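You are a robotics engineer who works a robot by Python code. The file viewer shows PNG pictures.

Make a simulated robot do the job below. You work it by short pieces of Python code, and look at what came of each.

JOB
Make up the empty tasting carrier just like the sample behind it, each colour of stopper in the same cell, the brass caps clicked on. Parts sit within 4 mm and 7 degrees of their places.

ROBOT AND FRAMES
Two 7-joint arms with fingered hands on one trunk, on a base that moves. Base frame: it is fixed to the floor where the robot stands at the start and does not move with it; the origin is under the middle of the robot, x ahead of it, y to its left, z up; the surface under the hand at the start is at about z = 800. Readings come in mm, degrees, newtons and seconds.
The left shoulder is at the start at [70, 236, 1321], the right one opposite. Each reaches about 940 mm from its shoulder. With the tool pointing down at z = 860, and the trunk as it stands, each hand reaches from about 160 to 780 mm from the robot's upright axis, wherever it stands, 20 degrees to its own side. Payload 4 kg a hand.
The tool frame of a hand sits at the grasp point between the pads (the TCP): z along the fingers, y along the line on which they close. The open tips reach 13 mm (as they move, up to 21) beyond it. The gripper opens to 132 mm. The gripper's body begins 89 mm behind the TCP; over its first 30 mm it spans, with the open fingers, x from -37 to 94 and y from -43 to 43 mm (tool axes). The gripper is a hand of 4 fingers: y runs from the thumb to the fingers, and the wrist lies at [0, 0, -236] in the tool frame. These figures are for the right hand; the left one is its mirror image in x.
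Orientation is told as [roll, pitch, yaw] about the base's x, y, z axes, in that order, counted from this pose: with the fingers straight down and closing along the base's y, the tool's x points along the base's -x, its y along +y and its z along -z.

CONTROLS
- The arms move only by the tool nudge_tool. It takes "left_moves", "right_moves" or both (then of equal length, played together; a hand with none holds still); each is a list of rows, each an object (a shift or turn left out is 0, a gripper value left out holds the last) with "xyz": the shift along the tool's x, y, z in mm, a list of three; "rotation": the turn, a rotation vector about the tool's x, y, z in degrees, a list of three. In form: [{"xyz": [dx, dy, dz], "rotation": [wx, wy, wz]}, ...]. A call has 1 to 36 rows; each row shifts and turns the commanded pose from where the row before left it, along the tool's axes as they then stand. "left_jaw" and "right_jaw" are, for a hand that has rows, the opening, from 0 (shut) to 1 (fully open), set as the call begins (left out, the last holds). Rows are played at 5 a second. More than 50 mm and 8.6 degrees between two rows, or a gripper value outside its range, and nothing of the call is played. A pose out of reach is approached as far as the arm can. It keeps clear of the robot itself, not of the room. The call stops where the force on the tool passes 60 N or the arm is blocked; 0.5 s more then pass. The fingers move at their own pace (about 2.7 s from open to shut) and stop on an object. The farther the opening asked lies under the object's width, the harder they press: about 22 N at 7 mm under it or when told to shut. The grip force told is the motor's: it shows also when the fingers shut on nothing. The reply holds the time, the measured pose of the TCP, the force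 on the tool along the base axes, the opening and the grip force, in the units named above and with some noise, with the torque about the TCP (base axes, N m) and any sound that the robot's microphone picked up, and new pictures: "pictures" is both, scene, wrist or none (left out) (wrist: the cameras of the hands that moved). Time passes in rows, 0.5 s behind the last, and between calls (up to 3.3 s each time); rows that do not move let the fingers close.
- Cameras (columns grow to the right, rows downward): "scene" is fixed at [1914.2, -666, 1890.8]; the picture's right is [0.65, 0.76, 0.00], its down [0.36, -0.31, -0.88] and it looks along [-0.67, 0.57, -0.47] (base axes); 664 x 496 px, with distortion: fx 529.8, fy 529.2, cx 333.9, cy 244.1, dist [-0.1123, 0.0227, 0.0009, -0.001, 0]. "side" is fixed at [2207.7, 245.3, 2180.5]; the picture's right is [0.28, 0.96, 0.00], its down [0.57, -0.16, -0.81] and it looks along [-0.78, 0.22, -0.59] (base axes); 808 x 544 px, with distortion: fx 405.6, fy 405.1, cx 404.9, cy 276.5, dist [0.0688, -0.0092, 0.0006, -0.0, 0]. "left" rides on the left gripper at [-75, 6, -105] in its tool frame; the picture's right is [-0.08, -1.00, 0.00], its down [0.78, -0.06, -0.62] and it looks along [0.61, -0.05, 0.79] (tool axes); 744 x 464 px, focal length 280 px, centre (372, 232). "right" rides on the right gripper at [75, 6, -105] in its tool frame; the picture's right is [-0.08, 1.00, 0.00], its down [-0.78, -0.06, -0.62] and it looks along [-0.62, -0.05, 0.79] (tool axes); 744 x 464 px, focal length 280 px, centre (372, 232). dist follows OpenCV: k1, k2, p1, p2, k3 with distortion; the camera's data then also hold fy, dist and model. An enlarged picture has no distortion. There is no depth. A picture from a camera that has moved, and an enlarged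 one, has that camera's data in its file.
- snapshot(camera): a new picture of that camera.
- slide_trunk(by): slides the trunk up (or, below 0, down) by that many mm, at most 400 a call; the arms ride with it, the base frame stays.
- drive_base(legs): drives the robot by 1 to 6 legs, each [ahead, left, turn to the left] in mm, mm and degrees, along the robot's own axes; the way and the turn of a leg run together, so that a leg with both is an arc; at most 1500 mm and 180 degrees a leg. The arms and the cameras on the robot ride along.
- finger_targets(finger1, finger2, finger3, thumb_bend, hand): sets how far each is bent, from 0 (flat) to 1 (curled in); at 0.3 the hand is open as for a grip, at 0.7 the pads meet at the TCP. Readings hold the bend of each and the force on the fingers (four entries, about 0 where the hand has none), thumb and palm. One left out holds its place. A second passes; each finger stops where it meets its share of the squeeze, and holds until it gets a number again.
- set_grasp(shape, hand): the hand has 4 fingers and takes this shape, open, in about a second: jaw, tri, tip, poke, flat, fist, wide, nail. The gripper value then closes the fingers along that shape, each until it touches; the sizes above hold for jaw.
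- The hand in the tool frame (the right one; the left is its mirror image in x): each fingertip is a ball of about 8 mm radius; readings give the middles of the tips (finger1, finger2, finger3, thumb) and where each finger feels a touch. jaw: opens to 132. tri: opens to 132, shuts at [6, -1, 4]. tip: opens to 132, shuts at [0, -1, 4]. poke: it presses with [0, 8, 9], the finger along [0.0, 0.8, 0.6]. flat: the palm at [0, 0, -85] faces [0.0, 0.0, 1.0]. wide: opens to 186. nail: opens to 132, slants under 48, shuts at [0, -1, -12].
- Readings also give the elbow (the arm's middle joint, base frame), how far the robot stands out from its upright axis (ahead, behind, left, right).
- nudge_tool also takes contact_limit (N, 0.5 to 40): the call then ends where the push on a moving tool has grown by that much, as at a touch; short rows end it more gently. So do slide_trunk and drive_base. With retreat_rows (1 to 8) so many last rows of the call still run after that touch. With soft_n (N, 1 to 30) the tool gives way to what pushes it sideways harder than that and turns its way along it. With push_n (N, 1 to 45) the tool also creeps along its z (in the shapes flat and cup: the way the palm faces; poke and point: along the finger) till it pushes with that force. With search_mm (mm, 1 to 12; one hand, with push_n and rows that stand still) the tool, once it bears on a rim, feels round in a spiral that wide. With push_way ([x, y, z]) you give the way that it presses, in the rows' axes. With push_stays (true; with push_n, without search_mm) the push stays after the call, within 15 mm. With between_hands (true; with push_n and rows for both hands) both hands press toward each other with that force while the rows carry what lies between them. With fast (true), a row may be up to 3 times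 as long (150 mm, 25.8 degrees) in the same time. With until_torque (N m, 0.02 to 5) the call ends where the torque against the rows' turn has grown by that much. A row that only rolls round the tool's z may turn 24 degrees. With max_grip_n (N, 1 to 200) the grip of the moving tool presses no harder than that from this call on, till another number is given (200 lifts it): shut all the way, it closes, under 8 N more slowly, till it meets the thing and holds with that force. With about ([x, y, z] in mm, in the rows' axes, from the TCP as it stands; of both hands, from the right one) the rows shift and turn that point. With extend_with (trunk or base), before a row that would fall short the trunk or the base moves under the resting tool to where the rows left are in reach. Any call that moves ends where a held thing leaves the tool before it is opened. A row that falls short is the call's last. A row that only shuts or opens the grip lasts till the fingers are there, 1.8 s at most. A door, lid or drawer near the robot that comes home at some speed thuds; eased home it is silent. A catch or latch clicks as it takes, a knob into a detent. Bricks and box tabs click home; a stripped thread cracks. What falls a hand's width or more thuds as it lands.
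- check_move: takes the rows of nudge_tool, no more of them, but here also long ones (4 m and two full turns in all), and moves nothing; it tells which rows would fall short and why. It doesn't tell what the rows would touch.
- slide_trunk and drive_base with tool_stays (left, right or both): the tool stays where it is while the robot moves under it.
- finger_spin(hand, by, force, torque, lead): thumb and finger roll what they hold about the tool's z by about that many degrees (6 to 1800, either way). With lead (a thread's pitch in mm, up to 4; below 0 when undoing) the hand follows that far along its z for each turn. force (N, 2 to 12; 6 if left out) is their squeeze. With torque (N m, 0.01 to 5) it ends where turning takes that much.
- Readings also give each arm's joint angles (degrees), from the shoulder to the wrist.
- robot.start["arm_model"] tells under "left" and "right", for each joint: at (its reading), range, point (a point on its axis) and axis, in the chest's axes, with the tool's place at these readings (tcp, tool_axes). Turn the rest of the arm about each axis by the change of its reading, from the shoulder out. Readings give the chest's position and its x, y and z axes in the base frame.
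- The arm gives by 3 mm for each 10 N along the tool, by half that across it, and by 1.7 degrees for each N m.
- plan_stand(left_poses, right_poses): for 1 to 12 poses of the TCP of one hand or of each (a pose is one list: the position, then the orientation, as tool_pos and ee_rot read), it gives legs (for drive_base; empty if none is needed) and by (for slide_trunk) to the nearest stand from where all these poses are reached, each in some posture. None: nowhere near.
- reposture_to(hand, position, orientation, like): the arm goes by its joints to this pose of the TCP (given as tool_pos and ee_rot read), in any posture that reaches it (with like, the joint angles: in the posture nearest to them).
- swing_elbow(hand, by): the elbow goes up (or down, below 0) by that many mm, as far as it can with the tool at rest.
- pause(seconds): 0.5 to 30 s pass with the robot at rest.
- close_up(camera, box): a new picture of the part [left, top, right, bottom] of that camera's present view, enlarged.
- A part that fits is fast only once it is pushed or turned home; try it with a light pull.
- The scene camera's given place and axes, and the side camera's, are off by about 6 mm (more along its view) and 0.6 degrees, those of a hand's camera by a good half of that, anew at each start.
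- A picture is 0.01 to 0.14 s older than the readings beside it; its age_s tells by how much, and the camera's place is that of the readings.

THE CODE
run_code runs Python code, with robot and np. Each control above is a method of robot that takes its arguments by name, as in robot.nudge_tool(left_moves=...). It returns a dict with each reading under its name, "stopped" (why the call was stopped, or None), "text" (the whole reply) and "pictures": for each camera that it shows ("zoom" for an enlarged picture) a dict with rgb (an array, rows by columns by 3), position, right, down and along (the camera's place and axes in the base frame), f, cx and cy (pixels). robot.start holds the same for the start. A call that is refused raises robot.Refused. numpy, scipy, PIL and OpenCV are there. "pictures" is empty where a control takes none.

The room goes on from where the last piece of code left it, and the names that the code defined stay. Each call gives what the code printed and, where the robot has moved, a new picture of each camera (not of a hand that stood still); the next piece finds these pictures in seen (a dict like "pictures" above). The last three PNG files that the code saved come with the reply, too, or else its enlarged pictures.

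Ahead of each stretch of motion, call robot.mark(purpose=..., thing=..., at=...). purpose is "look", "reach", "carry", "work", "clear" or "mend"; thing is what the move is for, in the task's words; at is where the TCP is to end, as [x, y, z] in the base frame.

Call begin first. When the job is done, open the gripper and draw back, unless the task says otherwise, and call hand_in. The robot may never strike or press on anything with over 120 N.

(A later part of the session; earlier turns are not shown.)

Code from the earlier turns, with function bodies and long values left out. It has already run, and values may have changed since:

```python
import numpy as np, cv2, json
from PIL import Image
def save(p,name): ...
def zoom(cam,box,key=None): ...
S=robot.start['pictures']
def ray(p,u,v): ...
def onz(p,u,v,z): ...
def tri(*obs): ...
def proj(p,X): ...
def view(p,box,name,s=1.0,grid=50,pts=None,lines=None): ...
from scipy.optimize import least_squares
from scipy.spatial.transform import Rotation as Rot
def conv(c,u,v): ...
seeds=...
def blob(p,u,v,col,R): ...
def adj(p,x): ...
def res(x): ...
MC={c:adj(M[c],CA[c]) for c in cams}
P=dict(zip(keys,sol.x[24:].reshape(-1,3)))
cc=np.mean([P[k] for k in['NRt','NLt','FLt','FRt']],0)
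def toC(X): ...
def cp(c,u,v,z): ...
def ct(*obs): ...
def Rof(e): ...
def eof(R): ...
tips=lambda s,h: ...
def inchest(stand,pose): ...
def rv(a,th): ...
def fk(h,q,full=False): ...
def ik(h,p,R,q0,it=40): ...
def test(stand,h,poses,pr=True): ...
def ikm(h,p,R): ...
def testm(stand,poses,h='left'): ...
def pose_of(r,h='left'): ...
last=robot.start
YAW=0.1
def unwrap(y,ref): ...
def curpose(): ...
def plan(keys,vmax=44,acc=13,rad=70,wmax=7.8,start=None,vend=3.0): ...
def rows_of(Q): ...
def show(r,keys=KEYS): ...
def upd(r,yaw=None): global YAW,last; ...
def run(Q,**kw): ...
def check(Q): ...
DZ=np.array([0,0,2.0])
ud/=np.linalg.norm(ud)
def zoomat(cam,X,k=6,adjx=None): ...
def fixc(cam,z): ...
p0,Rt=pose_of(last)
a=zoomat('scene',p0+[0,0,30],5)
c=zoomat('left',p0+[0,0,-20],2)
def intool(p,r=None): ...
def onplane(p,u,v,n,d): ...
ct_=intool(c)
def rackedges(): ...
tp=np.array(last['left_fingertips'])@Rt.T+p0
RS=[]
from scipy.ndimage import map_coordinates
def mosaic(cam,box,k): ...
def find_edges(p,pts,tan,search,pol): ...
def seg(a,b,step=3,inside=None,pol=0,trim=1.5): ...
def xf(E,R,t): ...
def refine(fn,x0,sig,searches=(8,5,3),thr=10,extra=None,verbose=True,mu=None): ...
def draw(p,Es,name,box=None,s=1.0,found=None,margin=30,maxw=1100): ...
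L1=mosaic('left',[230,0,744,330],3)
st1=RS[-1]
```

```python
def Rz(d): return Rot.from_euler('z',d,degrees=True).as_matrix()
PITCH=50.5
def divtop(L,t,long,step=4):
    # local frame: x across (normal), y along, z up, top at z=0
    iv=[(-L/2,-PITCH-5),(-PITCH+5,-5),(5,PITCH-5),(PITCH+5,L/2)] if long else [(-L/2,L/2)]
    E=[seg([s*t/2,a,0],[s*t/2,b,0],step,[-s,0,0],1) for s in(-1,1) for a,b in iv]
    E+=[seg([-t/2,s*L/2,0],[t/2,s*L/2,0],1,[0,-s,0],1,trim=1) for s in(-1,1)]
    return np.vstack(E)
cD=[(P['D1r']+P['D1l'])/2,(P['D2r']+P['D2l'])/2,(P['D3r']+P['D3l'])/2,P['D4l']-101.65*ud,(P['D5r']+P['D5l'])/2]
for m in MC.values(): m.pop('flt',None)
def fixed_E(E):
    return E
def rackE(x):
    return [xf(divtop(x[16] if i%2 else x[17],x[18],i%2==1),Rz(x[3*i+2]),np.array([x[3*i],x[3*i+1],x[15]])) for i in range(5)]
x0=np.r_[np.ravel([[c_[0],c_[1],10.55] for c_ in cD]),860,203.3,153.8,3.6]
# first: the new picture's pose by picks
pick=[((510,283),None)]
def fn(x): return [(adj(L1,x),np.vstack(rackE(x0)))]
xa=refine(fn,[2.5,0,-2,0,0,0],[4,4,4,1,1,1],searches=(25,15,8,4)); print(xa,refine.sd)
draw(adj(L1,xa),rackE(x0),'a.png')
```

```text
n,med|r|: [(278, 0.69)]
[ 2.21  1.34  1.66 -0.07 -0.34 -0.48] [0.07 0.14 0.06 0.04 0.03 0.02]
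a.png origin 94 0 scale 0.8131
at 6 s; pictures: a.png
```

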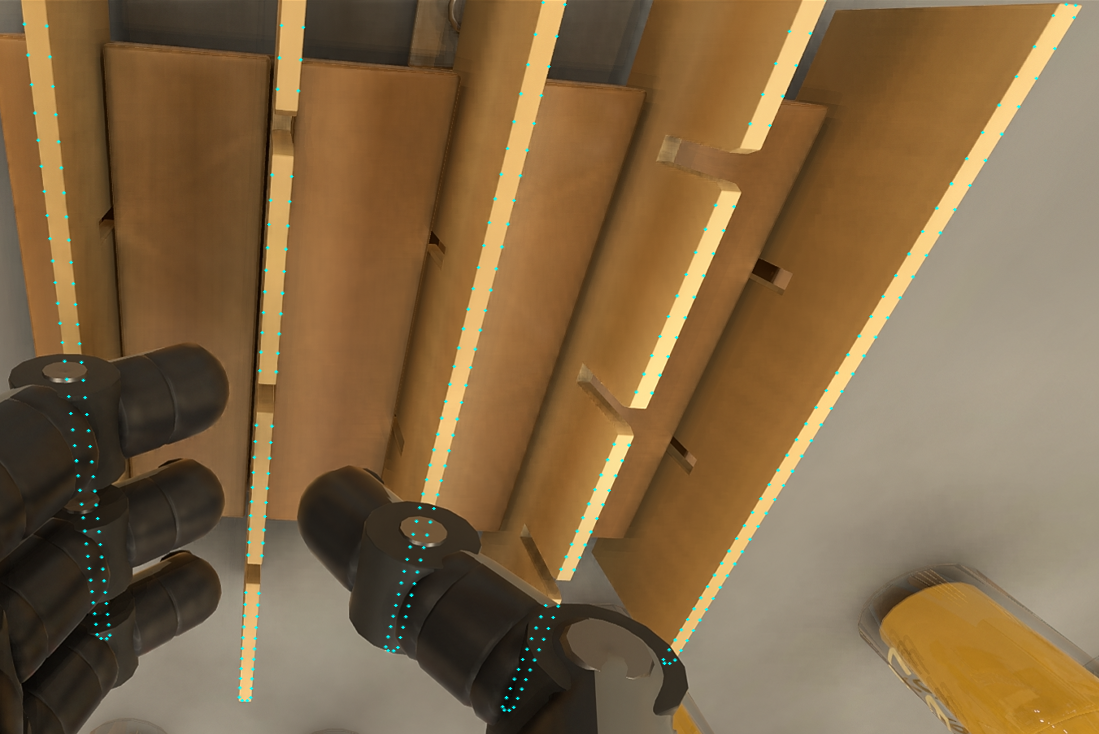

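```python
def fn(x): 
    E=np.vstack(rackE(x[6:])); return [(adj(L1,x[:6]),E),(MC['left'],E)]
xb=refine(fn,np.r_[xa,x0],np.r_[[4,4,4,1,1,1],[.3,.3,.3]*5,.2,1,1,1],searches=(4,3)); print(xb[:6],'\n',xb[6:21].reshape(5,3),xb[21:])
RACK=xb[6:]; camW=adj(L1,xb[:6])
def ortho(p):
    B=np.stack([p['right'],p['down'],p['along']],1); U,_,Vt=np.linalg.svd(B); return U@Vt
# nominal camera in tool
Bn=(ortho(intool(L1,st1))+ortho(intool(S['left'],robot.start)))/2; U,_,Vt=np.linalg.svd(Bn); Bn=U@Vt; pn=np.array([-75.,6,-105])
print(Bn.round(4))
def camT(p,x):
    q=dict(p); q['position']=pn; q['right'],q['down'],q['along']=Bn.T; return adj(q,x)
obs=np.array([(352,236),(351,456),(353,631),(675,486)])/1.6+[100,330]
tp=np.array([[-23,14.9,4.7],[0,14.9,4.7],[23,14.9,4.7],[0,-16,3.3]])
def f_(x): return np.r_[((proj(camT(L1,x),tp)-obs)/np.array([2,2,2,4])[:,None]).ravel(),(x[:3]-[-.5,-1.9,-3])/1.5,(x[3:]-[.22,.28,.44])/0.12]
so=least_squares(f_,np.zeros(6)); MNT=so.x; print(MNT,so.fun.round(1))
def tool_from_cam(cw,x=None):
    ct=camT(cw,MNT if x is None else x); R=ortho(cw)@ortho(ct).T; return np.array(cw['position'])-R@ct['position'],R
pv,Rv=tool_from_cam(camW); print('tool in recon frame',pv,eof(Rv),'reading',st1['left_tool_pos'])
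pv0,Rv0=tool_from_cam(MC['left']); print('start: tool in recon frame',pv0,eof(Rv0),'reading',robot.start['left_tool_pos'])
print('D2 centre in tool',(np.array([RACK[3],RACK[4],RACK[15]])-pv)@Rv)
```

```text
n,med|r|: [(276, 0.05), (263, 0.09)]
[ 2.37  1.61  1.77 -0.14 -0.25 -0.37] 
 [[366.34 418.05  10.68]
 [407.57 426.23  10.69]
 [448.85 434.11  10.67]
 [490.14 441.99  10.68]
 [531.45 449.57  10.66]] [860.06 204.7  154.38   3.87]
[[-0.08  0.79  0.61]
 [-1.   -0.06 -0.05]
 [-0.   -0.62  0.79]]
[ 1.57 -2.38 -2.82  0.22  0.31  0.41] [-0.3  0.2  0.7 -0.1  0.6  0.5 -1.7 -0.7  1.4 -0.3  0.1  0.   0.2 -0.2]
tool in recon frame [408.63 418.12 895.41] [  0.03  -0.11 100.66] reading [409.9, 415.8, 897.1]
start: tool in recon frame [ 538.75  192.81 1060.41] [0.17 0.31 0.  ] reading [538.9, 190.8, 1063.2]
D2 centre in tool [-8.09 -0.48 35.37]
at 6 s; pictures: none, as the robot has not moved
```

```python
cT=camT(L1,MNT)
def cr(u,v): return u/1.6+100,v/1.6+330
print('DIP disc',onplane(cT,*cr(118,203),[1,0,0],-32.2))
for u,v in[(8,218),(227,205),(118,168),(125,258)]: print('  rim',onplane(cT,*cr(u,v),[1,0,0],-31))
print('TDIP disc',onplane(cT,*cr(824,515),[1,0,0],-10.6))
for u,v in[(707,510),(936,535),(810,459),(830,590)]: print('  rim',onplane(cT,*cr(u,v),[1,0,0],-9.5))
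Lf=robot.snapshot(camera='left')['pictures']['left']; cF=camT(Lf,MNT)
print('PIP disc',onplane(cF,212,193,[1,0,0],-32.5),[onplane(cF,u,v,[1,0,0],-31.2).round(1) for u,v in[(178,201),(249,190),(215,180)]])
print('TIP disc',onplane(cF,508,264,[1,0,0],-11),[onplane(cF,u,v,[1,0,0],-10).round(1) for u,v in[(476,261),(542,282),(505,248)]])
print('finger back',[onplane(cF,u,v,[1,0,0],-23).round(1) for u,v in[(185,215),(132,355),(103,420)]])
print('thumb back',[onplane(cF,u,v,[1,0,0],0).round(1) for u,v in[(540,295),(558,422)]])
```

```text
DIP disc [-32.2   30.25 -12.59]
  rim [-31.    38.08 -13.76]
  rim [-31.    22.99  -8.87]
  rim [-31.    32.58  -3.05]
  rim [-31.    28.4  -19.14]
TDIP disc [-10.6  -26.24 -16.45]
  rim [ -9.5  -16.74 -15.08]
  rim [ -9.5  -35.91 -16.87]
  rim [ -9.5  -27.07  -6.13]
  rim [ -9.5  -25.37 -25.17]
PIP disc [-32.5   43.17 -42.76] [array([-31.2,  51. , -45.5]), array([-31.2,  35.4, -38. ]), array([-31.2,  46.7, -33.5])]
TIP disc [-11.   -46.1  -41.81] [array([-10. , -36.1, -40.1]), array([-10. , -55. , -48.2]), array([-10. , -49. , -32.5])]
finger back [array([-23. ,  54.5, -40.5]), array([-23. ,  42.4, -82.4]), array([-23. ,  40.1, -92.3])]
thumb back [array([  0. , -60.4, -45. ]), array([  0. , -45.9, -83.7])]
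at 6 s; pictures: none, as the robot has not moved
```

```python
def T_of(p,R):
    T=np.eye(4);T[:3,:3]=R;T[:3,3]=p;return T
def pose6(T,ref=None):
    e=eof(T[:3,:3]); e[2]=unwrap(e[2],YAW if ref is None else ref); return np.r_[T[:3,3],e]
def T6(q): return T_of(np.array(q[:3],float),Rof(q[3:]))
def setoff(pv,Rv):
    global OFFP,OFFR
    p0,R0_=pose_of(last); OFFP=p0-pv; OFFR=R0_@Rv.T
    print('offset',OFFP,np.degrees(Rot.from_matrix(OFFR).as_rotvec()))
def rd(q):
    "recon pose -> reading pose"
    q=list(q)
    if len(q)<6 or q[5] is None: return list(np.array(q[:3])+OFFP)
    return list(pose6(T_of(np.array(q[:3])+OFFP,OFFR@Rof(q[3:])),q[5]))
def mark(p,t,at): robot.mark(purpose=p,thing=t,at=[round(float(v),1) for v in at[:3]])
def still(n=1): return [dict(xyz=[0,0,0])]*n
def grip(v,n=1,**kw): return upd(robot.nudge_tool(left_moves=still(n),left_jaw=v,**kw))
setoff(pv,Rv)
def rackgrasp(i,off,depth=12,roll=3):
    cx,cy,yw=RACK[3*i:3*i+3]; u=Rz(yw)@[0,1,0]
    R=Rof([roll,0,yw+90]); p=np.array([cx,cy,RACK[15]-depth])+off*u-R@np.array([0,-0.3,4.3])
    return list(p)+[roll,0,yw+90]
G=rackgrasp(1,-12); print(G)
mark('reach','first long divider',rd(G))
Q=plan([rd([G[0],G[1],G[2]+22]+G[3:]),rd(G)],rad=10,vmax=20,acc=8); print(Q.round(1))
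run(Q)
r=grip(0.0); print(r['left_bend'])
```

```text
offset [ 1.27 -2.32  1.69] [-0.12  0.05 -0.16]
[np.float64(409.7169056017213), np.float64(414.41941219393067), np.float64(852.3677160808952), 3, 0, np.float64(100.68605738232792)]
[[409.9 415.8 897.1   0.1   0.  100.5]
 [410.2 414.8 891.3   1.3   0.  100.5]
 [410.7 413.  880.3   2.9   0.1 100.5]
 [411.  412.1 867.4   3.1   0.1 100.5]
 [411.  412.1 858.6   3.1   0.1 100.5]
 [411.  412.1 854.1   3.1   0.1 100.5]]
t=7.5; stopped=None; tool_pos=[410.4, 410.8, 855.0]; ee_rot=[2.6, 0.3, 100.6]; contact_force=[0.0, 0.1, -0.8]; torque=[0.0, 0.0, -0.02]; grip_width=14.6; grasp_force=0.1; fingertips=[[-23.0, 14.6, 4.3], [-0.4, 15.3, 5.0], [23.0, 14.8, 4.9], [0.4, -16.0, 2.9]]; finger forces=[0.0, 0.0, 0.1, 0.0, 0.0, 0.1]; joint angles=[95.1, 69.4, -124.7, 107.4, -62.3, -4.8, -43.5]; chest position=[4.3, 1.5, 1314.8]
  >> left joints allow a turn about the tool's z of: [130.0, -220.0]
t=8.6; stopped=None; tool_pos=[410.3, 411.0, 855.4]; ee_rot=[2.7, 0.4, 100.8]; contact_force=[0.7, -0.9, 0.2]; torque=[0.0, 0.01, 0.02]; grip_width=0.7; grasp_force=21.4; fingertips=[[-22.9, 8.1, 5.2], [-0.2, 6.6, 4.6], [22.7, 7.2, 4.6], [-0.1, -8.8, 3.1]]; finger forces=[5.3, 5.3, 5.4, 0.1, 15.6, 0.0]; joint angles=[95.1, 69.5, -124.7, 107.5, -62.3, -4.9, -43.5]; chest position=[4.1, 1.7, 1314.8]
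  >> left_mean force: [0.12, -0.01, 0.59] | left_touch: [[-22.8, 2.4, 4.4], [-0.1, 2.2, 5.0], [22.3, 2.0, 4.8], [-0.7, -1.9, 2.9]] | right_mean force: [0.2, 0.03, 0.21] | left joints allow a turn about the tool's z of: [130.0, -220.0]
[0.7, 0.7, 0.7, 0.7]
at 9 s; pictures: scene, left, side
```

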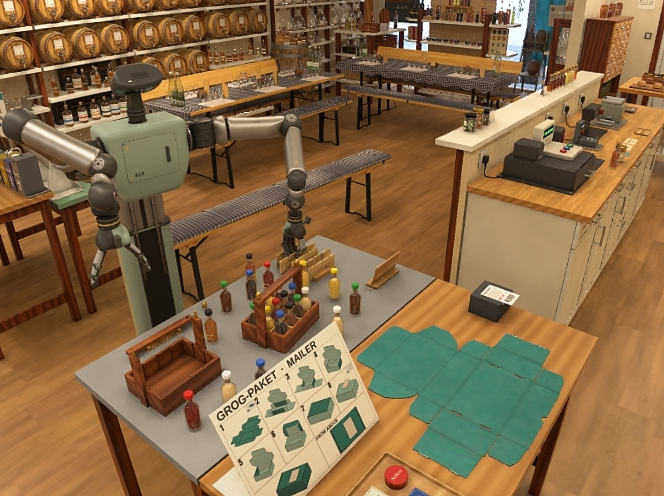

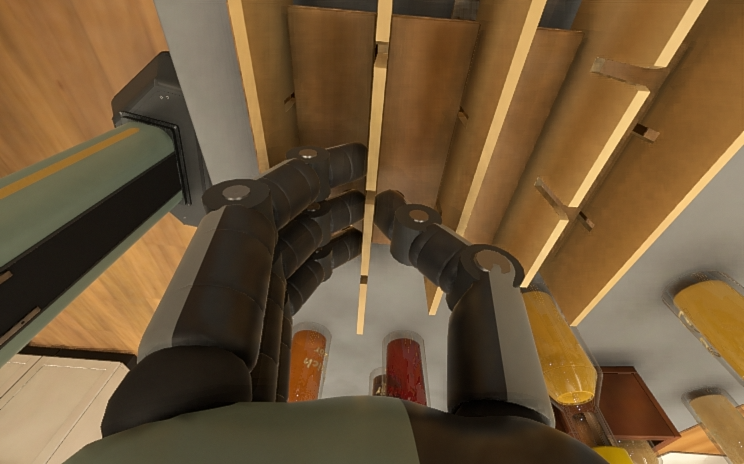

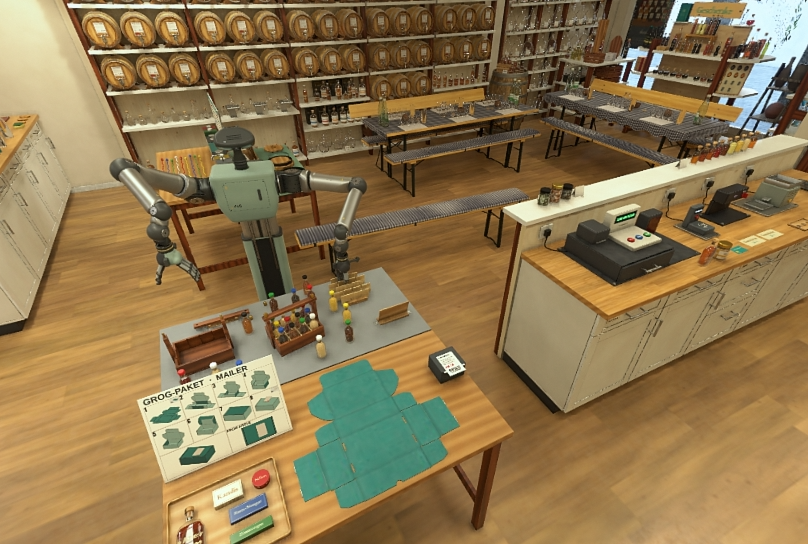

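```python
mark('carry','first long divider',[748,-272,870])
c0=curpose()
Q=plan([[c0[0],c0[1],c0[2]+70]+list(c0[3:]),[c0[0]+25,c0[1]-15,1085]+list(c0[3:])],rad=30,acc=9,vend=6)
r=run(Q)
p0,Rt=pose_of(last)
a=zoomat('scene',p0+[0,0,0],6); b=zoomat('side',p0+[0,0,0],6)
```

```text
t=11.2; stopped=None; tool_pos=[435.8, 395.2, 1084.6]; ee_rot=[2.8, 0.1, 100.8]; contact_force=[-0.4, -0.5, -0.4]; torque=[0.0, -0.02, -0.01]; grip_width=0.7; grasp_force=21.9; fingertips=[[-23.2, 6.0, 5.0], [-0.2, 6.6, 4.6], [22.7, 7.2, 4.6], [0.6, -7.9, 2.9]]; finger forces=[6.6, 6.5, 6.7, 0.0, 19.8, 0.0]; joint angles=[137.5, 65.2, -134.2, 114.8, -84.3, 18.8, -36.6]; chest position=[3.9, 1.5, 1314.5]
  >> left_touch: [[-23.0, 2.1, 4.4], [0.4, 2.1, 4.3], [23.1, 1.8, 4.3], [-0.1, -2.0, 2.4]] | left joints allow a turn about the tool's z of: [130.0, -200.0]
at 11 s; pictures: scene, left, side, 095_zoom.png, 096_zoom.png
```

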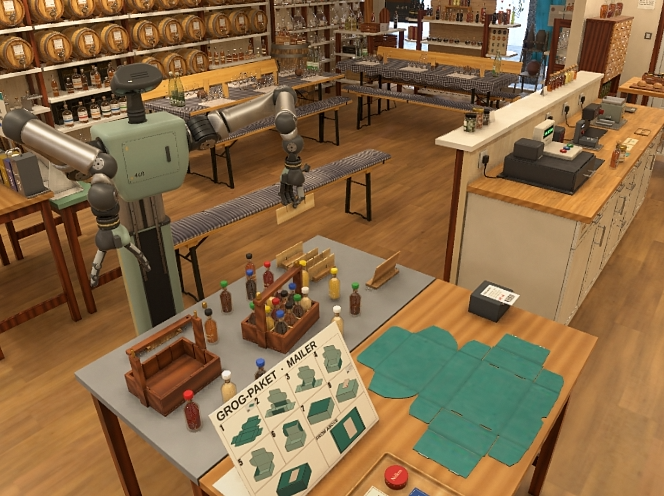

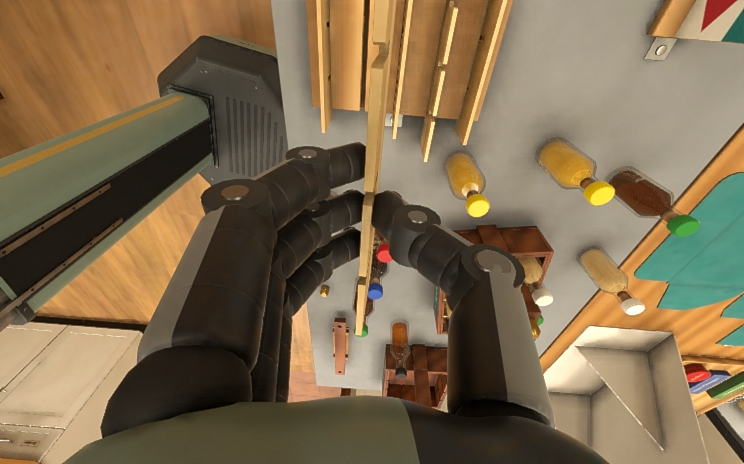

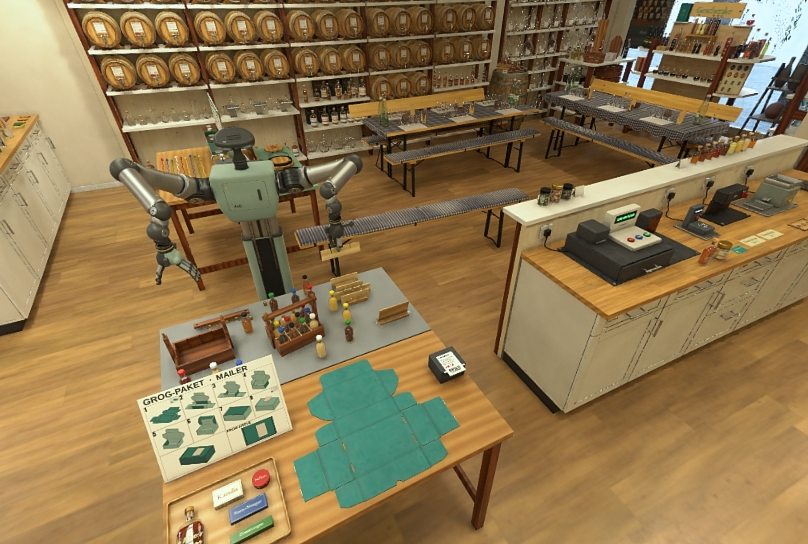

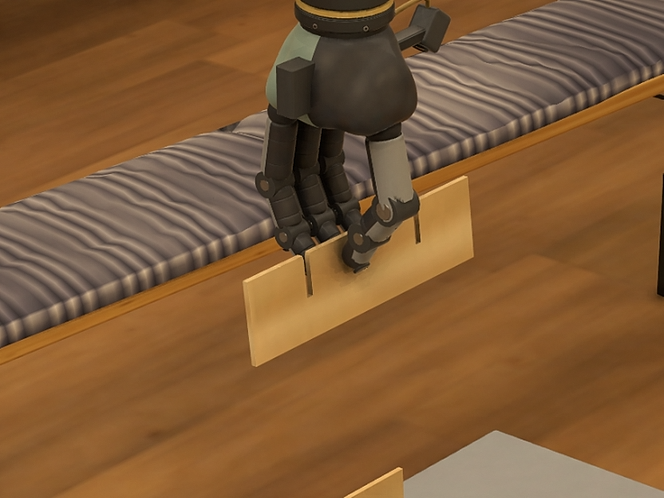

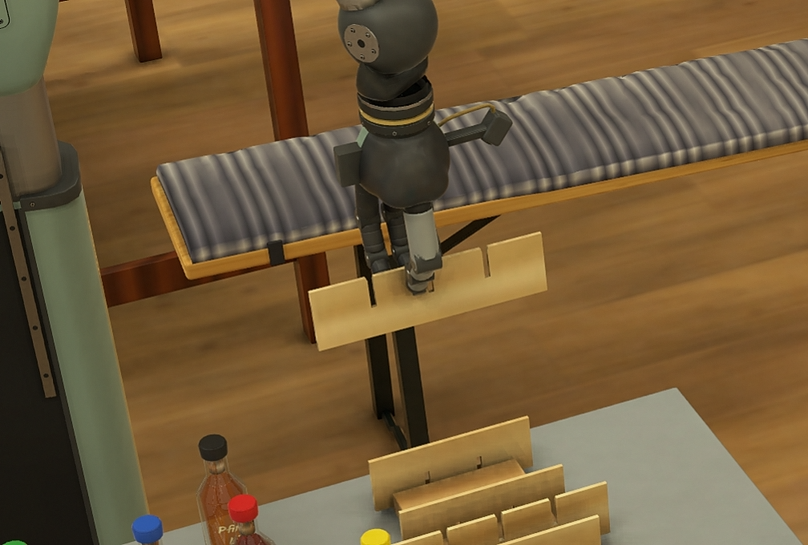

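```python
A_,B_=fixc('scene',a),fixc('side',b)
cs={k:tri((A_,*u),(B_,*v)) for k,u,v in[('tr',(249,281),(310,291)),('br',(256,365),(319,350)),('tl',(468,177),(541,234)),('bl',(473,256),(547,288))]}
for k,v in cs.items(): print(k,v)
dn=(cs['br'][0]+cs['bl'][0]-cs['tr'][0]-cs['tl'][0])/2; print(dn,np.linalg.norm(dn),'tilt',np.degrees(np.arcsin(dn@(Rz(10.7)@[1,0,0])/np.linalg.norm(dn))))
L2=mosaic('left',[300,0,440,350],4)
Lf=seen['left']; cw=adj(Lf,np.zeros(6))
print('base',[onz(Lf,u,v,230).round(0) for u,v in[(202,37),(158,76),(275,55)]])
view(L2,[0,0,L2['rgb'].shape[1],L2['rgb'].shape[0]],'a.png',s=0.8,grid=0)
```

```text
tr (array([ 454.01,  310.45, 1092.58]), [np.float64(0.6398553927633948), np.float64(0.6398553927635078)])
br (array([ 456.12,  310.47, 1036.41]), [np.float64(0.12656774570997578), np.float64(0.12656774570996113)])
tl (array([ 415.62,  510.13, 1091.76]), [np.float64(0.1383040664950737), np.float64(0.1383040664948607)])
bl (array([ 416.14,  511.55, 1036.53]), [np.float64(0.5835304314561774), np.float64(0.5835304314565387)])
[  1.32   0.72 -55.7 ] 55.71840868686207 tilt 1.4663735591011327
base [array([-86., 277., 230.]), array([-233.,  133.,  230.]), array([123., 289., 230.])]
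at 11 s; pictures: a.png
```

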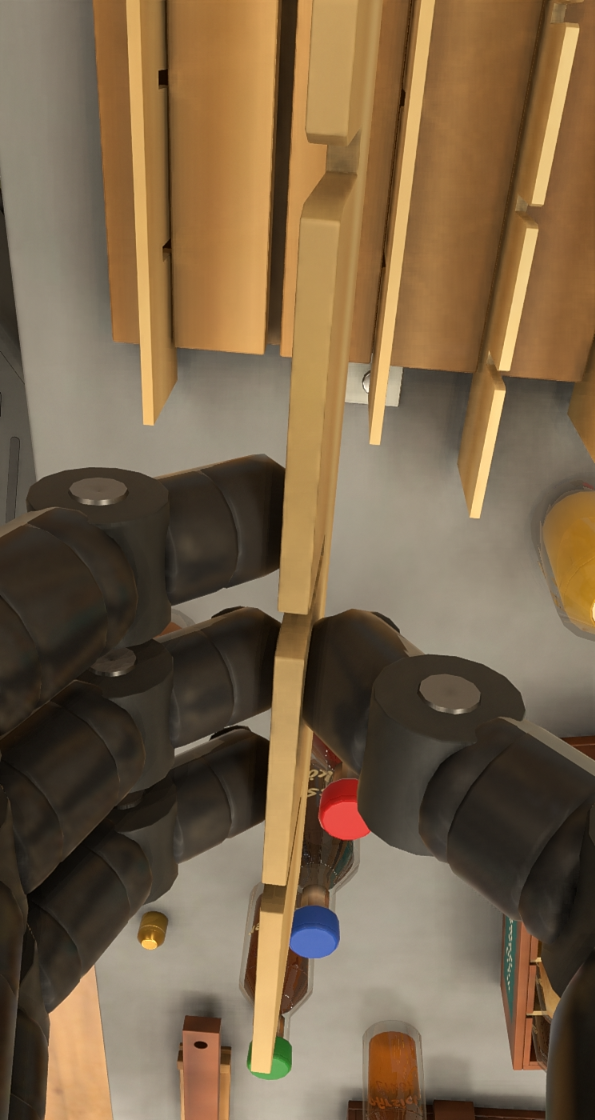

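```python
lg=fixc('scene',robot.close_up(camera='scene',box=[70,360,240,496])['pictures']['zoom'])
ut=(P['tFL']-P['tNL']); ut[2]=0; ut/=np.linalg.norm(ut); vt=np.array([-ut[1],ut[0],0]); print(ut,vt)
def tb(u,v,z): return P['tNR']*[1,1,0]+u*ut+v*vt+[0,0,z]
Ls=[np.array([tb(u,v,770),tb(u,v,100)]) for u,v in[(20,20),(70,20),(70,70)]]
view(lg,[0,0,664,498],'a.png',s=1.6,grid=0,lines=Ls)
```

```text
[0.98 0.19 0.  ] [-0.19  0.98  0.  ]
at 11 s; pictures: a.png
```

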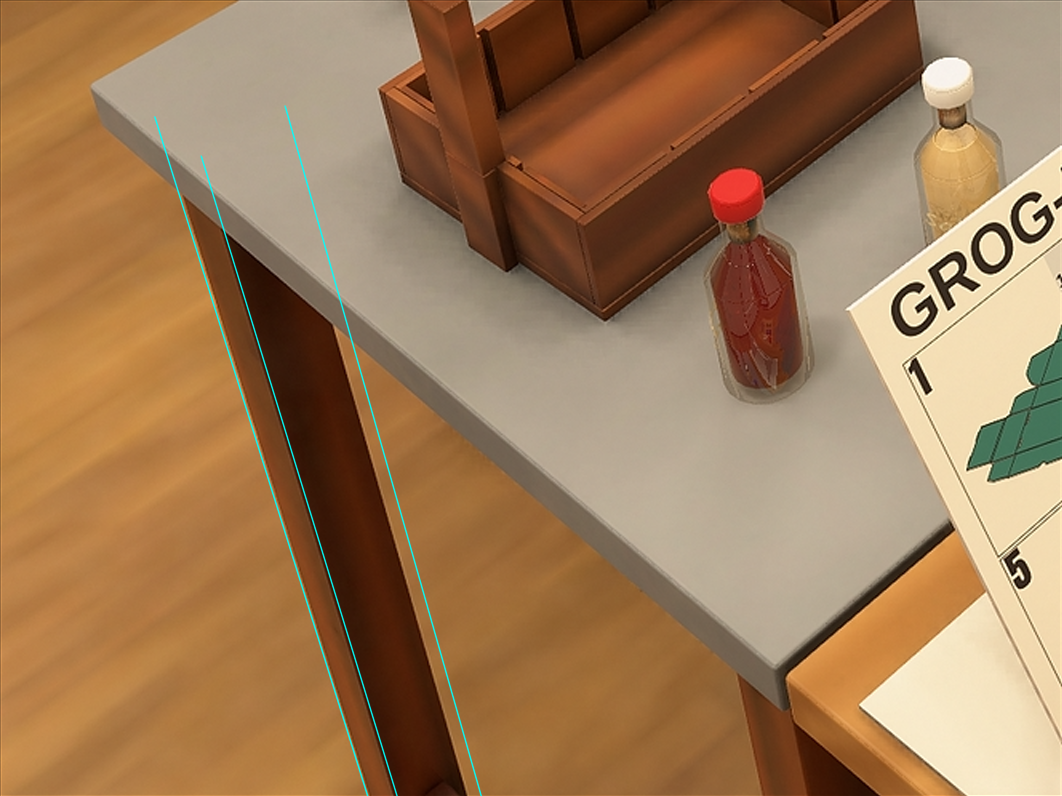

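```python
def baseclear(x,y,th):
    pts=np.array([tb(u,v,0)[:2] for u in(21,44,66,150,250) for v in(21,44,66)])-[x,y]
    n=np.array([[np.cos(a),np.sin(a)] for a in np.radians(th+np.arange(8)*45)])
    return round(float((pts@n.T).max(1).min()-277))
LB=[[366,418,855,0,0,100.5],[366,418,1000,0,0,100.5],[531,450,855,0,0,100.5],[744,-270,855,0,0,103.6],[731,-314,865,0,0,193.6],[731,-314,1030,0,0,193.6],[809,371,918,0,0,100],[873,233,918,0,0,100],[873,233,1060,0,0,100],[909,-189,918,0,0,100],[926,-91,918,0,0,100],[787,-326,1060,0,0,100],[650,50,1080,0,0,100]]
for s in [(235,-210,-4,1320),(240,-205,-6,1320),(240,-205,-6,1360),(250,-190,-8,1340)]: print(s,baseclear(*s[:3]),testm(s,LB))
LA=[[910,-304,918,0,0,100],[910,-304,1060,0,0,100],[909,-189,918,0,0,100],[397,211,918,0,0,130],[397,211,1060,0,0,130],[503,40,918,0,0,100],[503,40,1060,0,0,100],[618,-83,1060,0,0,100],[499,-208,820,0,0,101],[600,-230,1010,0,0,101],[426,-7,812,0,0,100],[519,-77,812,0,0,100],[745,-372,1000,0,0,100]]
for s in [(155,-405,-15,1350),(155,-405,-15,1400),(150,-395,-18,1380)]: print(s,baseclear(*s[:3]),testm(s,LA))
```

```text
(235, -210, -4, 1320) 46 [20, 10, 23, 21, 17, 19, 17, 18, 8, 18, 19, 13, 10]
(240, -205, -6, 1320) 45 [17, 6, 24, 22, 18, 19, 16, 18, 7, 19, 19, 15, 8]
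(240, -205, -6, 1360) 45 [19, 11, 24, 22, 17, 19, 21, 21, 10, 20, 20, 15, 9]
(250, -190, -8, 1340) 49 [15, 5, 25, 22, 18, 19, 18, 19, 8, 20, 20, 16, 5]
(155, -405, -15, 1350) 43 [11, 12, 19, 18, 8, 19, 10, -44, 17, 12, 19, 24, 19]
(155, -405, -15, 1400) 43 [-4, 15, 12, 21, 12, 25, 12, 1, 25, 15, 26, 29, 21]
(150, -395, -18, 1380) 47 [10, 13, 20, 17, 7, 22, 10, -35, 21, 13, 23, 27, 20]
at 11 s; pictures: none, as the robot has not moved
```

```python
r=robot.drive_base(legs=[[236,-203,-4]]); upd(r); print(r['robot x, y, heading'],r['right_tool_pos'])
```

```text
t=13.8; stopped=None; tool_pos=[690.3, 155.9, 1084.5]; ee_rot=[2.8, 0.0, 96.5]; contact_force=[0.1, 0.2, 0.2]; torque=[0.01, 0.02, 0.0]; grip_width=0.0; grasp_force=21.9; fingertips=[[-23.2, 6.0, 5.0], [-0.2, 6.6, 4.6], [22.7, 7.2, 4.6], [0.6, -7.9, 2.9]]; finger forces=[6.6, 6.6, 6.6, 0.0, 19.7, 0.1]; joint angles=[137.6, 65.2, -134.1, 114.8, -84.4, 18.7, -36.6]; chest position=[231.9, -208.1, 1313.7]
  >> left_touch: [[-23.3, 1.9, 4.5], [-0.2, 1.7, 4.3], [22.1, 2.0, 5.3], [-0.3, -2.0, 4.4]]
[227.3, -206.1, -4.1] [757.9, -553.2, 1119.2]
at 14 s; pictures: scene, right, left, side
```

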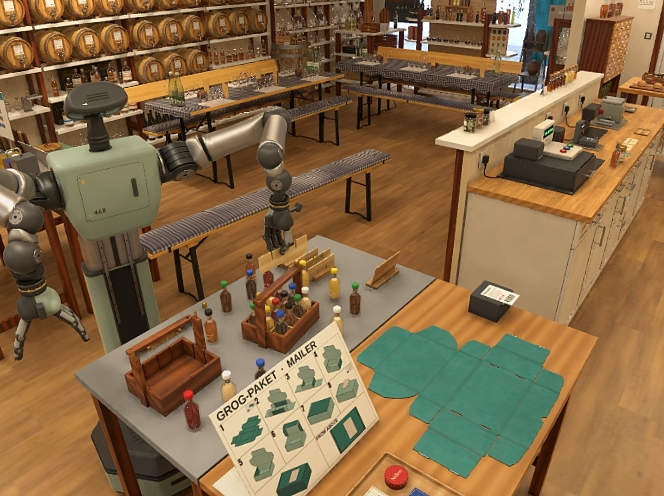

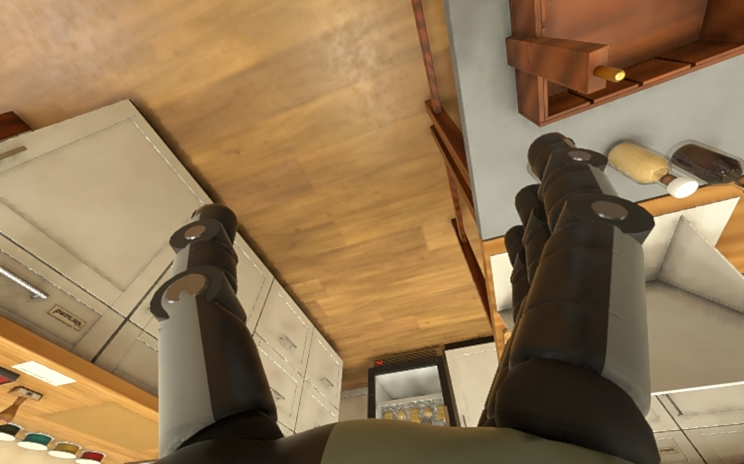

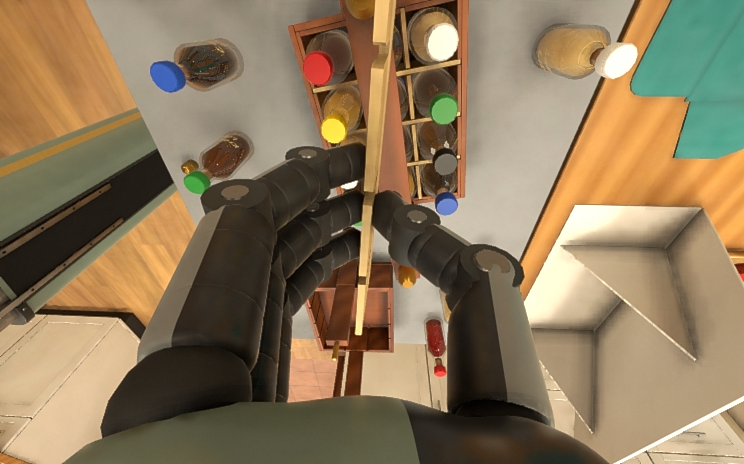

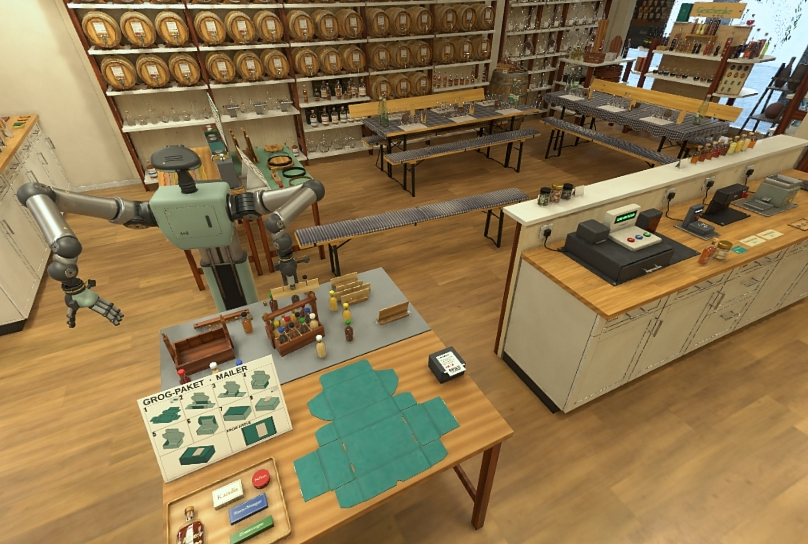

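```python
L3=mosaic('left',[280,0,480,230],5); st3=dict(last)
h,w=L3['rgb'].shape[:2]; view(L3,[0,0,w,h],'a.png',s=1.0,grid=0)
view(MC['scene'],[740,880,1020,1100],'b.png',s=4,grid=0)
```

```text
at 14 s; pictures: a.png, b.png
```

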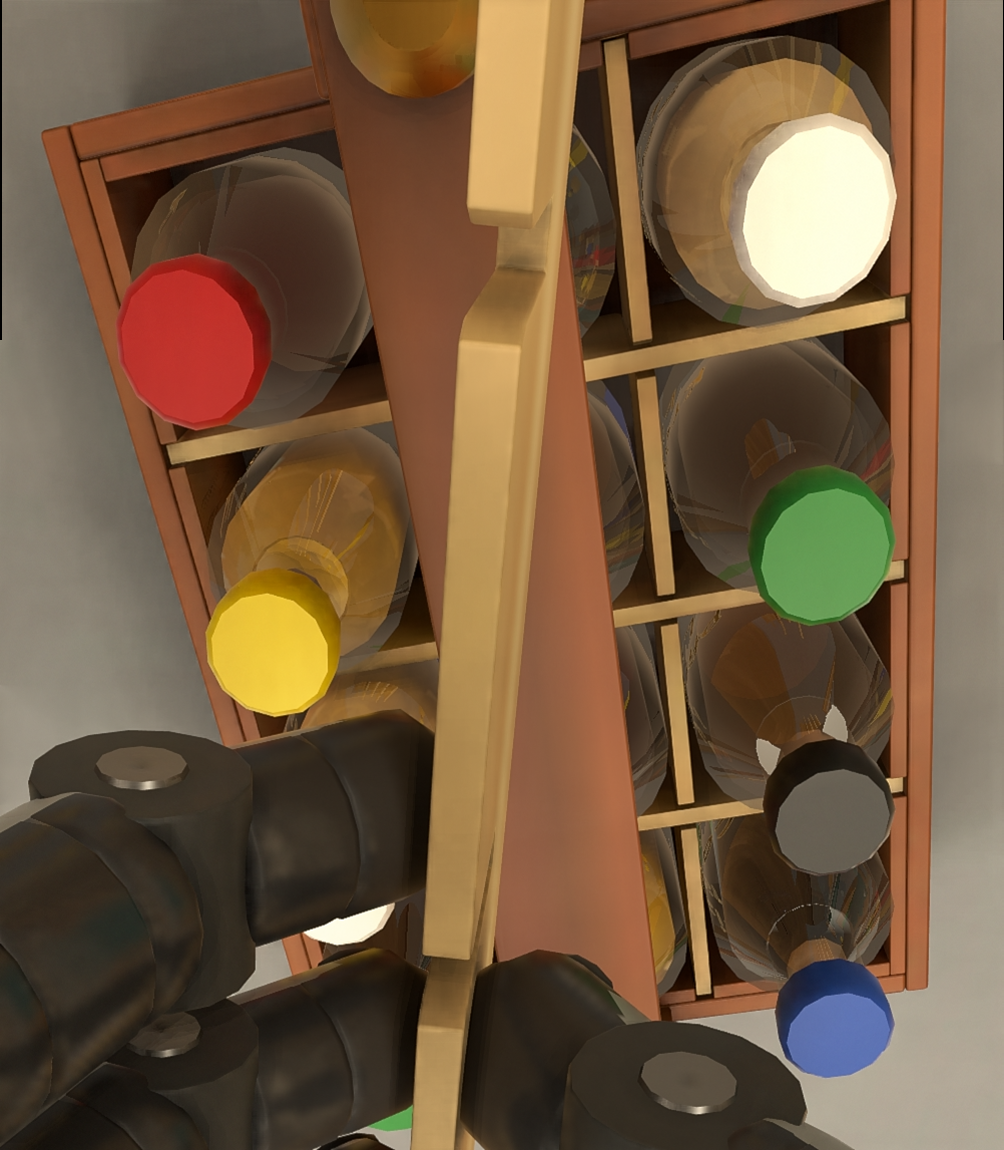

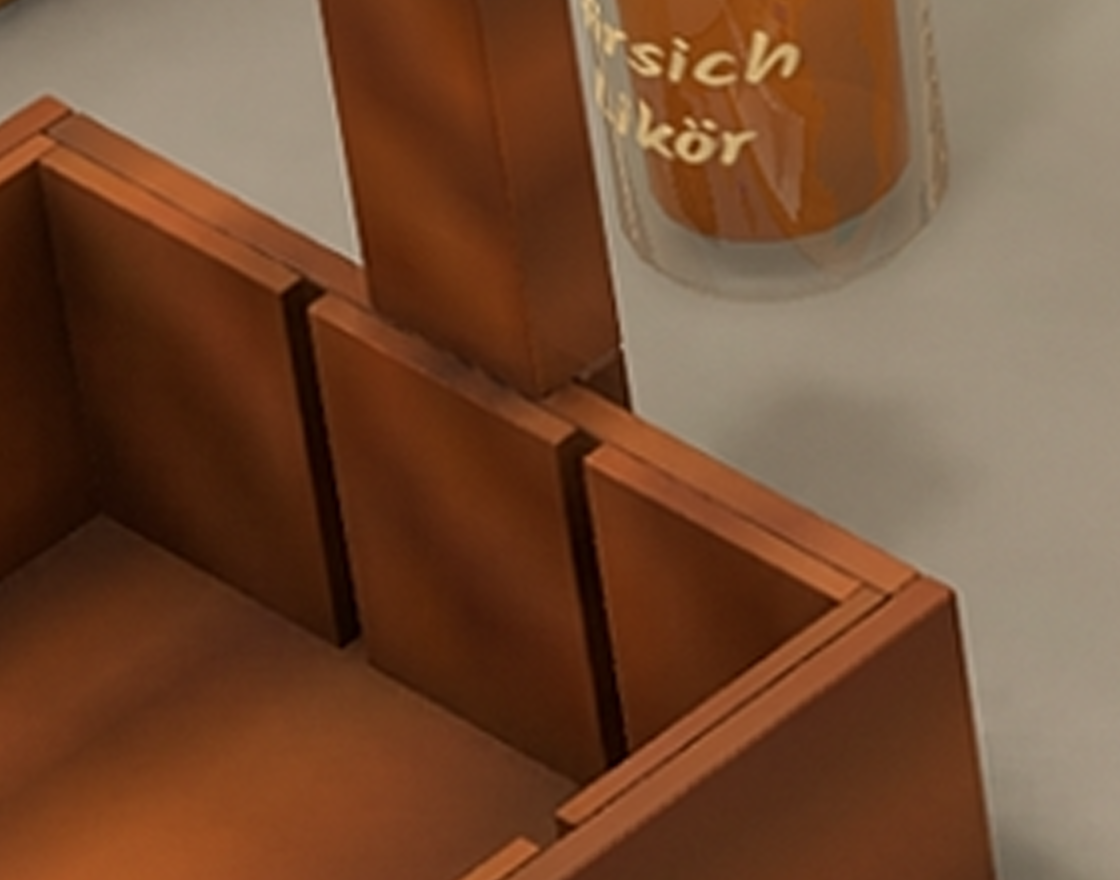

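```python
CN=['A','B','Ai','Bi','wall','g','pitch','H','Hf','pa','pb0','pb1','pz']
CD=dict(A=83,B=108.8,Ai=73.8,Bi=99.3,wall=5,g=5.1,pitch=50.5,H=64.8,Hf=57,pa=15.3,pb0=103.8,pb1=117.5,pz=106)
def carrier_boxes(d):
    A,B,Ai,Bi,H=d['A'],d['B'],d['Ai'],d['Bi'],d['H']; bx=[([-A,-B,-H],[A,B,-d['Hf']])]
    for s in(-1,1):
        f=lambda a,b:(min(s*a,s*b),max(s*a,s*b))
        x=f(Ai,A); bx.append(([x[0],-B,-H],[x[1],B,0]))
        y=f(Bi,B); bx.append(([-A,y[0],-H],[A,y[1],0]))
        y=f(d['pb0'],d['pb1']); bx.append(([-d['pa'],y[0],0],[d['pa'],y[1],d['pz']]))
        y=f(B,d['pb1']); bx.append(([-d['pa'],y[0],-H],[d['pa'],y[1],0]))
    return np.array(bx,float)
def carrier_edges(d,step=4):
    A,B,Ai,Bi,H,g,p=[d[k] for k in('A','B','Ai','Bi','H','g','pitch')]; E=[]
    def sg(a,b,n,**k):
        a=np.array(a,float);b=np.array(b,float); L=np.linalg.norm(b-a); E.append(seg(a,b,step=(L-3)/(n-0.5),**k))
    for s in(-1,1):
        sg([s*A,-B,0],[s*A,B,0],40); 
        for t in(-1,1):
            sg([t*20,s*B,0],[t*A,s*B,0],12); sg([s*A,t*B,0],[s*A,t*B,-H],12)
            for yy in(d['pb0'],d['pb1']): sg([s*d['pa'],t*yy,3],[s*d['pa'],t*yy,d['pz']],18)
        for t in(-1,1):
            sg([-d['pa'],t*d['pb0' if s<0 else 'pb1'],d['pz']],[d['pa'],t*d['pb0' if s<0 else 'pb1'],d['pz']],6)
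        for y0,y1 in[(-Bi,-p-g/2),(-p+g/2,-g/2),(g/2,p-g/2),(p+g/2,Bi)]: sg([s*Ai,y0,0],[s*Ai,y1,0],8,inside=[s,0,0],pol=1)
        for x0,x1 in[(-Ai,-p/2-g/2),(-p/2+g/2,p/2-g/2),(p/2+g/2,Ai)]: sg([x0,s*Bi,0],[x1,s*Bi,0],8,inside=[0,s,0],pol=1)
        for t in(-1,1):
            for y in(-p,0,p): sg([s*Ai,y+t*g/2,-1],[s*Ai,y+t*g/2,-45],10,inside=[0,t,0],pol=1)
            for x in(-p/2,p/2): sg([x+t*g/2,s*Bi,-1],[x+t*g/2,s*Bi,-45],10,inside=[t,0,0],pol=1)
    return np.vstack(E)
def hidden(X,o,boxes,eps=0.6):
    D=o-X; L=np.linalg.norm(D,axis=1); D=D/L[:,None]; D[np.abs(D)<1e-9]=1e-9; h=np.zeros(len(X),bool)
    for lo,hi in boxes:
        t0=(lo+0.15-X)/D; t1=(hi-0.15-X)/D; tn=np.minimum(t0,t1).max(1); tf=np.maximum(t0,t1).min(1); h|=(tf>np.maximum(tn,eps))&(tn<L)
    return h
def hidden_sph(X,o,sph):
    D=o-X; L=np.linalg.norm(D,axis=1); D=D/L[:,None]; h=np.zeros(len(X),bool)
    for c in sph:
        t=np.clip(((c[:3]-X)*D).sum(1),0,L); h|=np.linalg.norm(X+D*t[:,None]-c[:3],axis=1)<c[3]
    return h
def carT(x): return T_of(np.array([x[0],x[1],x[2]]),Rz(x[3]))
def TE(T,E): return xf(E,T[:3,:3],T[:3,3])
def Tp(T,X): return np.asarray(X,float)@T[:3,:3].T+T[:3,3]
inv=np.linalg.inv
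CAR=np.r_[cc,13.62]
BOT={k:P[k].copy() for k in seeds if k[0]!='S'}
def bottle_sph(names): return [np.r_[BOT[k][:2],z,r] for k in names for z,r in[(914,16),(895,14),(875,24),(850,24),(825,24)]]
vis={}
for c_ in('scene','side','right'):
    E=carrier_edges(CD); o=MC[c_]['position']; T=carT(CAR)
    vis[c_]=~hidden(E[:,:3],Tp(inv(T),o),carrier_boxes(CD))&~hidden_sph(Tp(T,E[:,:3]),o,bottle_sph(['red2','white2']))
def fn(x):
    E=TE(carT(x),carrier_edges(dict(zip(CN,x[4:])))); return [(MC[c_],E[vis[c_]]) for c_ in vis]
xc=refine(fn,np.r_[CAR,[CD[k] for k in CN]],[2,2,2,1]+[1.]*len(CN),searches=(4,3,2),thr=6)
print(xc[:4],dict(zip(CN,xc[4:].round(2).tolist())),refine.sd)
for i,(p_,E) in enumerate(fn(xc)): 
    if i!=1: draw(p_,[E],f'c{i}.png',maxw=1000)
```

```text
n,med|r|: [(466, 0.22), (469, 0.21), (522, 0.18)]
[ 719.65 -264.79  863.16   13.72] {'A': 83.64, 'B': 108.95, 'Ai': 74.0, 'Bi': 99.37, 'wall': 5.0, 'g': 4.81, 'pitch': 50.59, 'H': 64.8, 'Hf': 57.0, 'pa': 15.49, 'pb0': 103.51, 'pb1': 117.03, 'pz': 106.31} [0.03 0.02 0.03 0.01 0.04 0.04 0.04 0.03 1.   0.07 0.04 1.   1.   0.08 0.04 0.04 0.15]
c0.png origin 352 742 scale 1.1613
c2.png origin 299 333 scale 1.4528
at 14 s; pictures: c0.png, c2.png
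```

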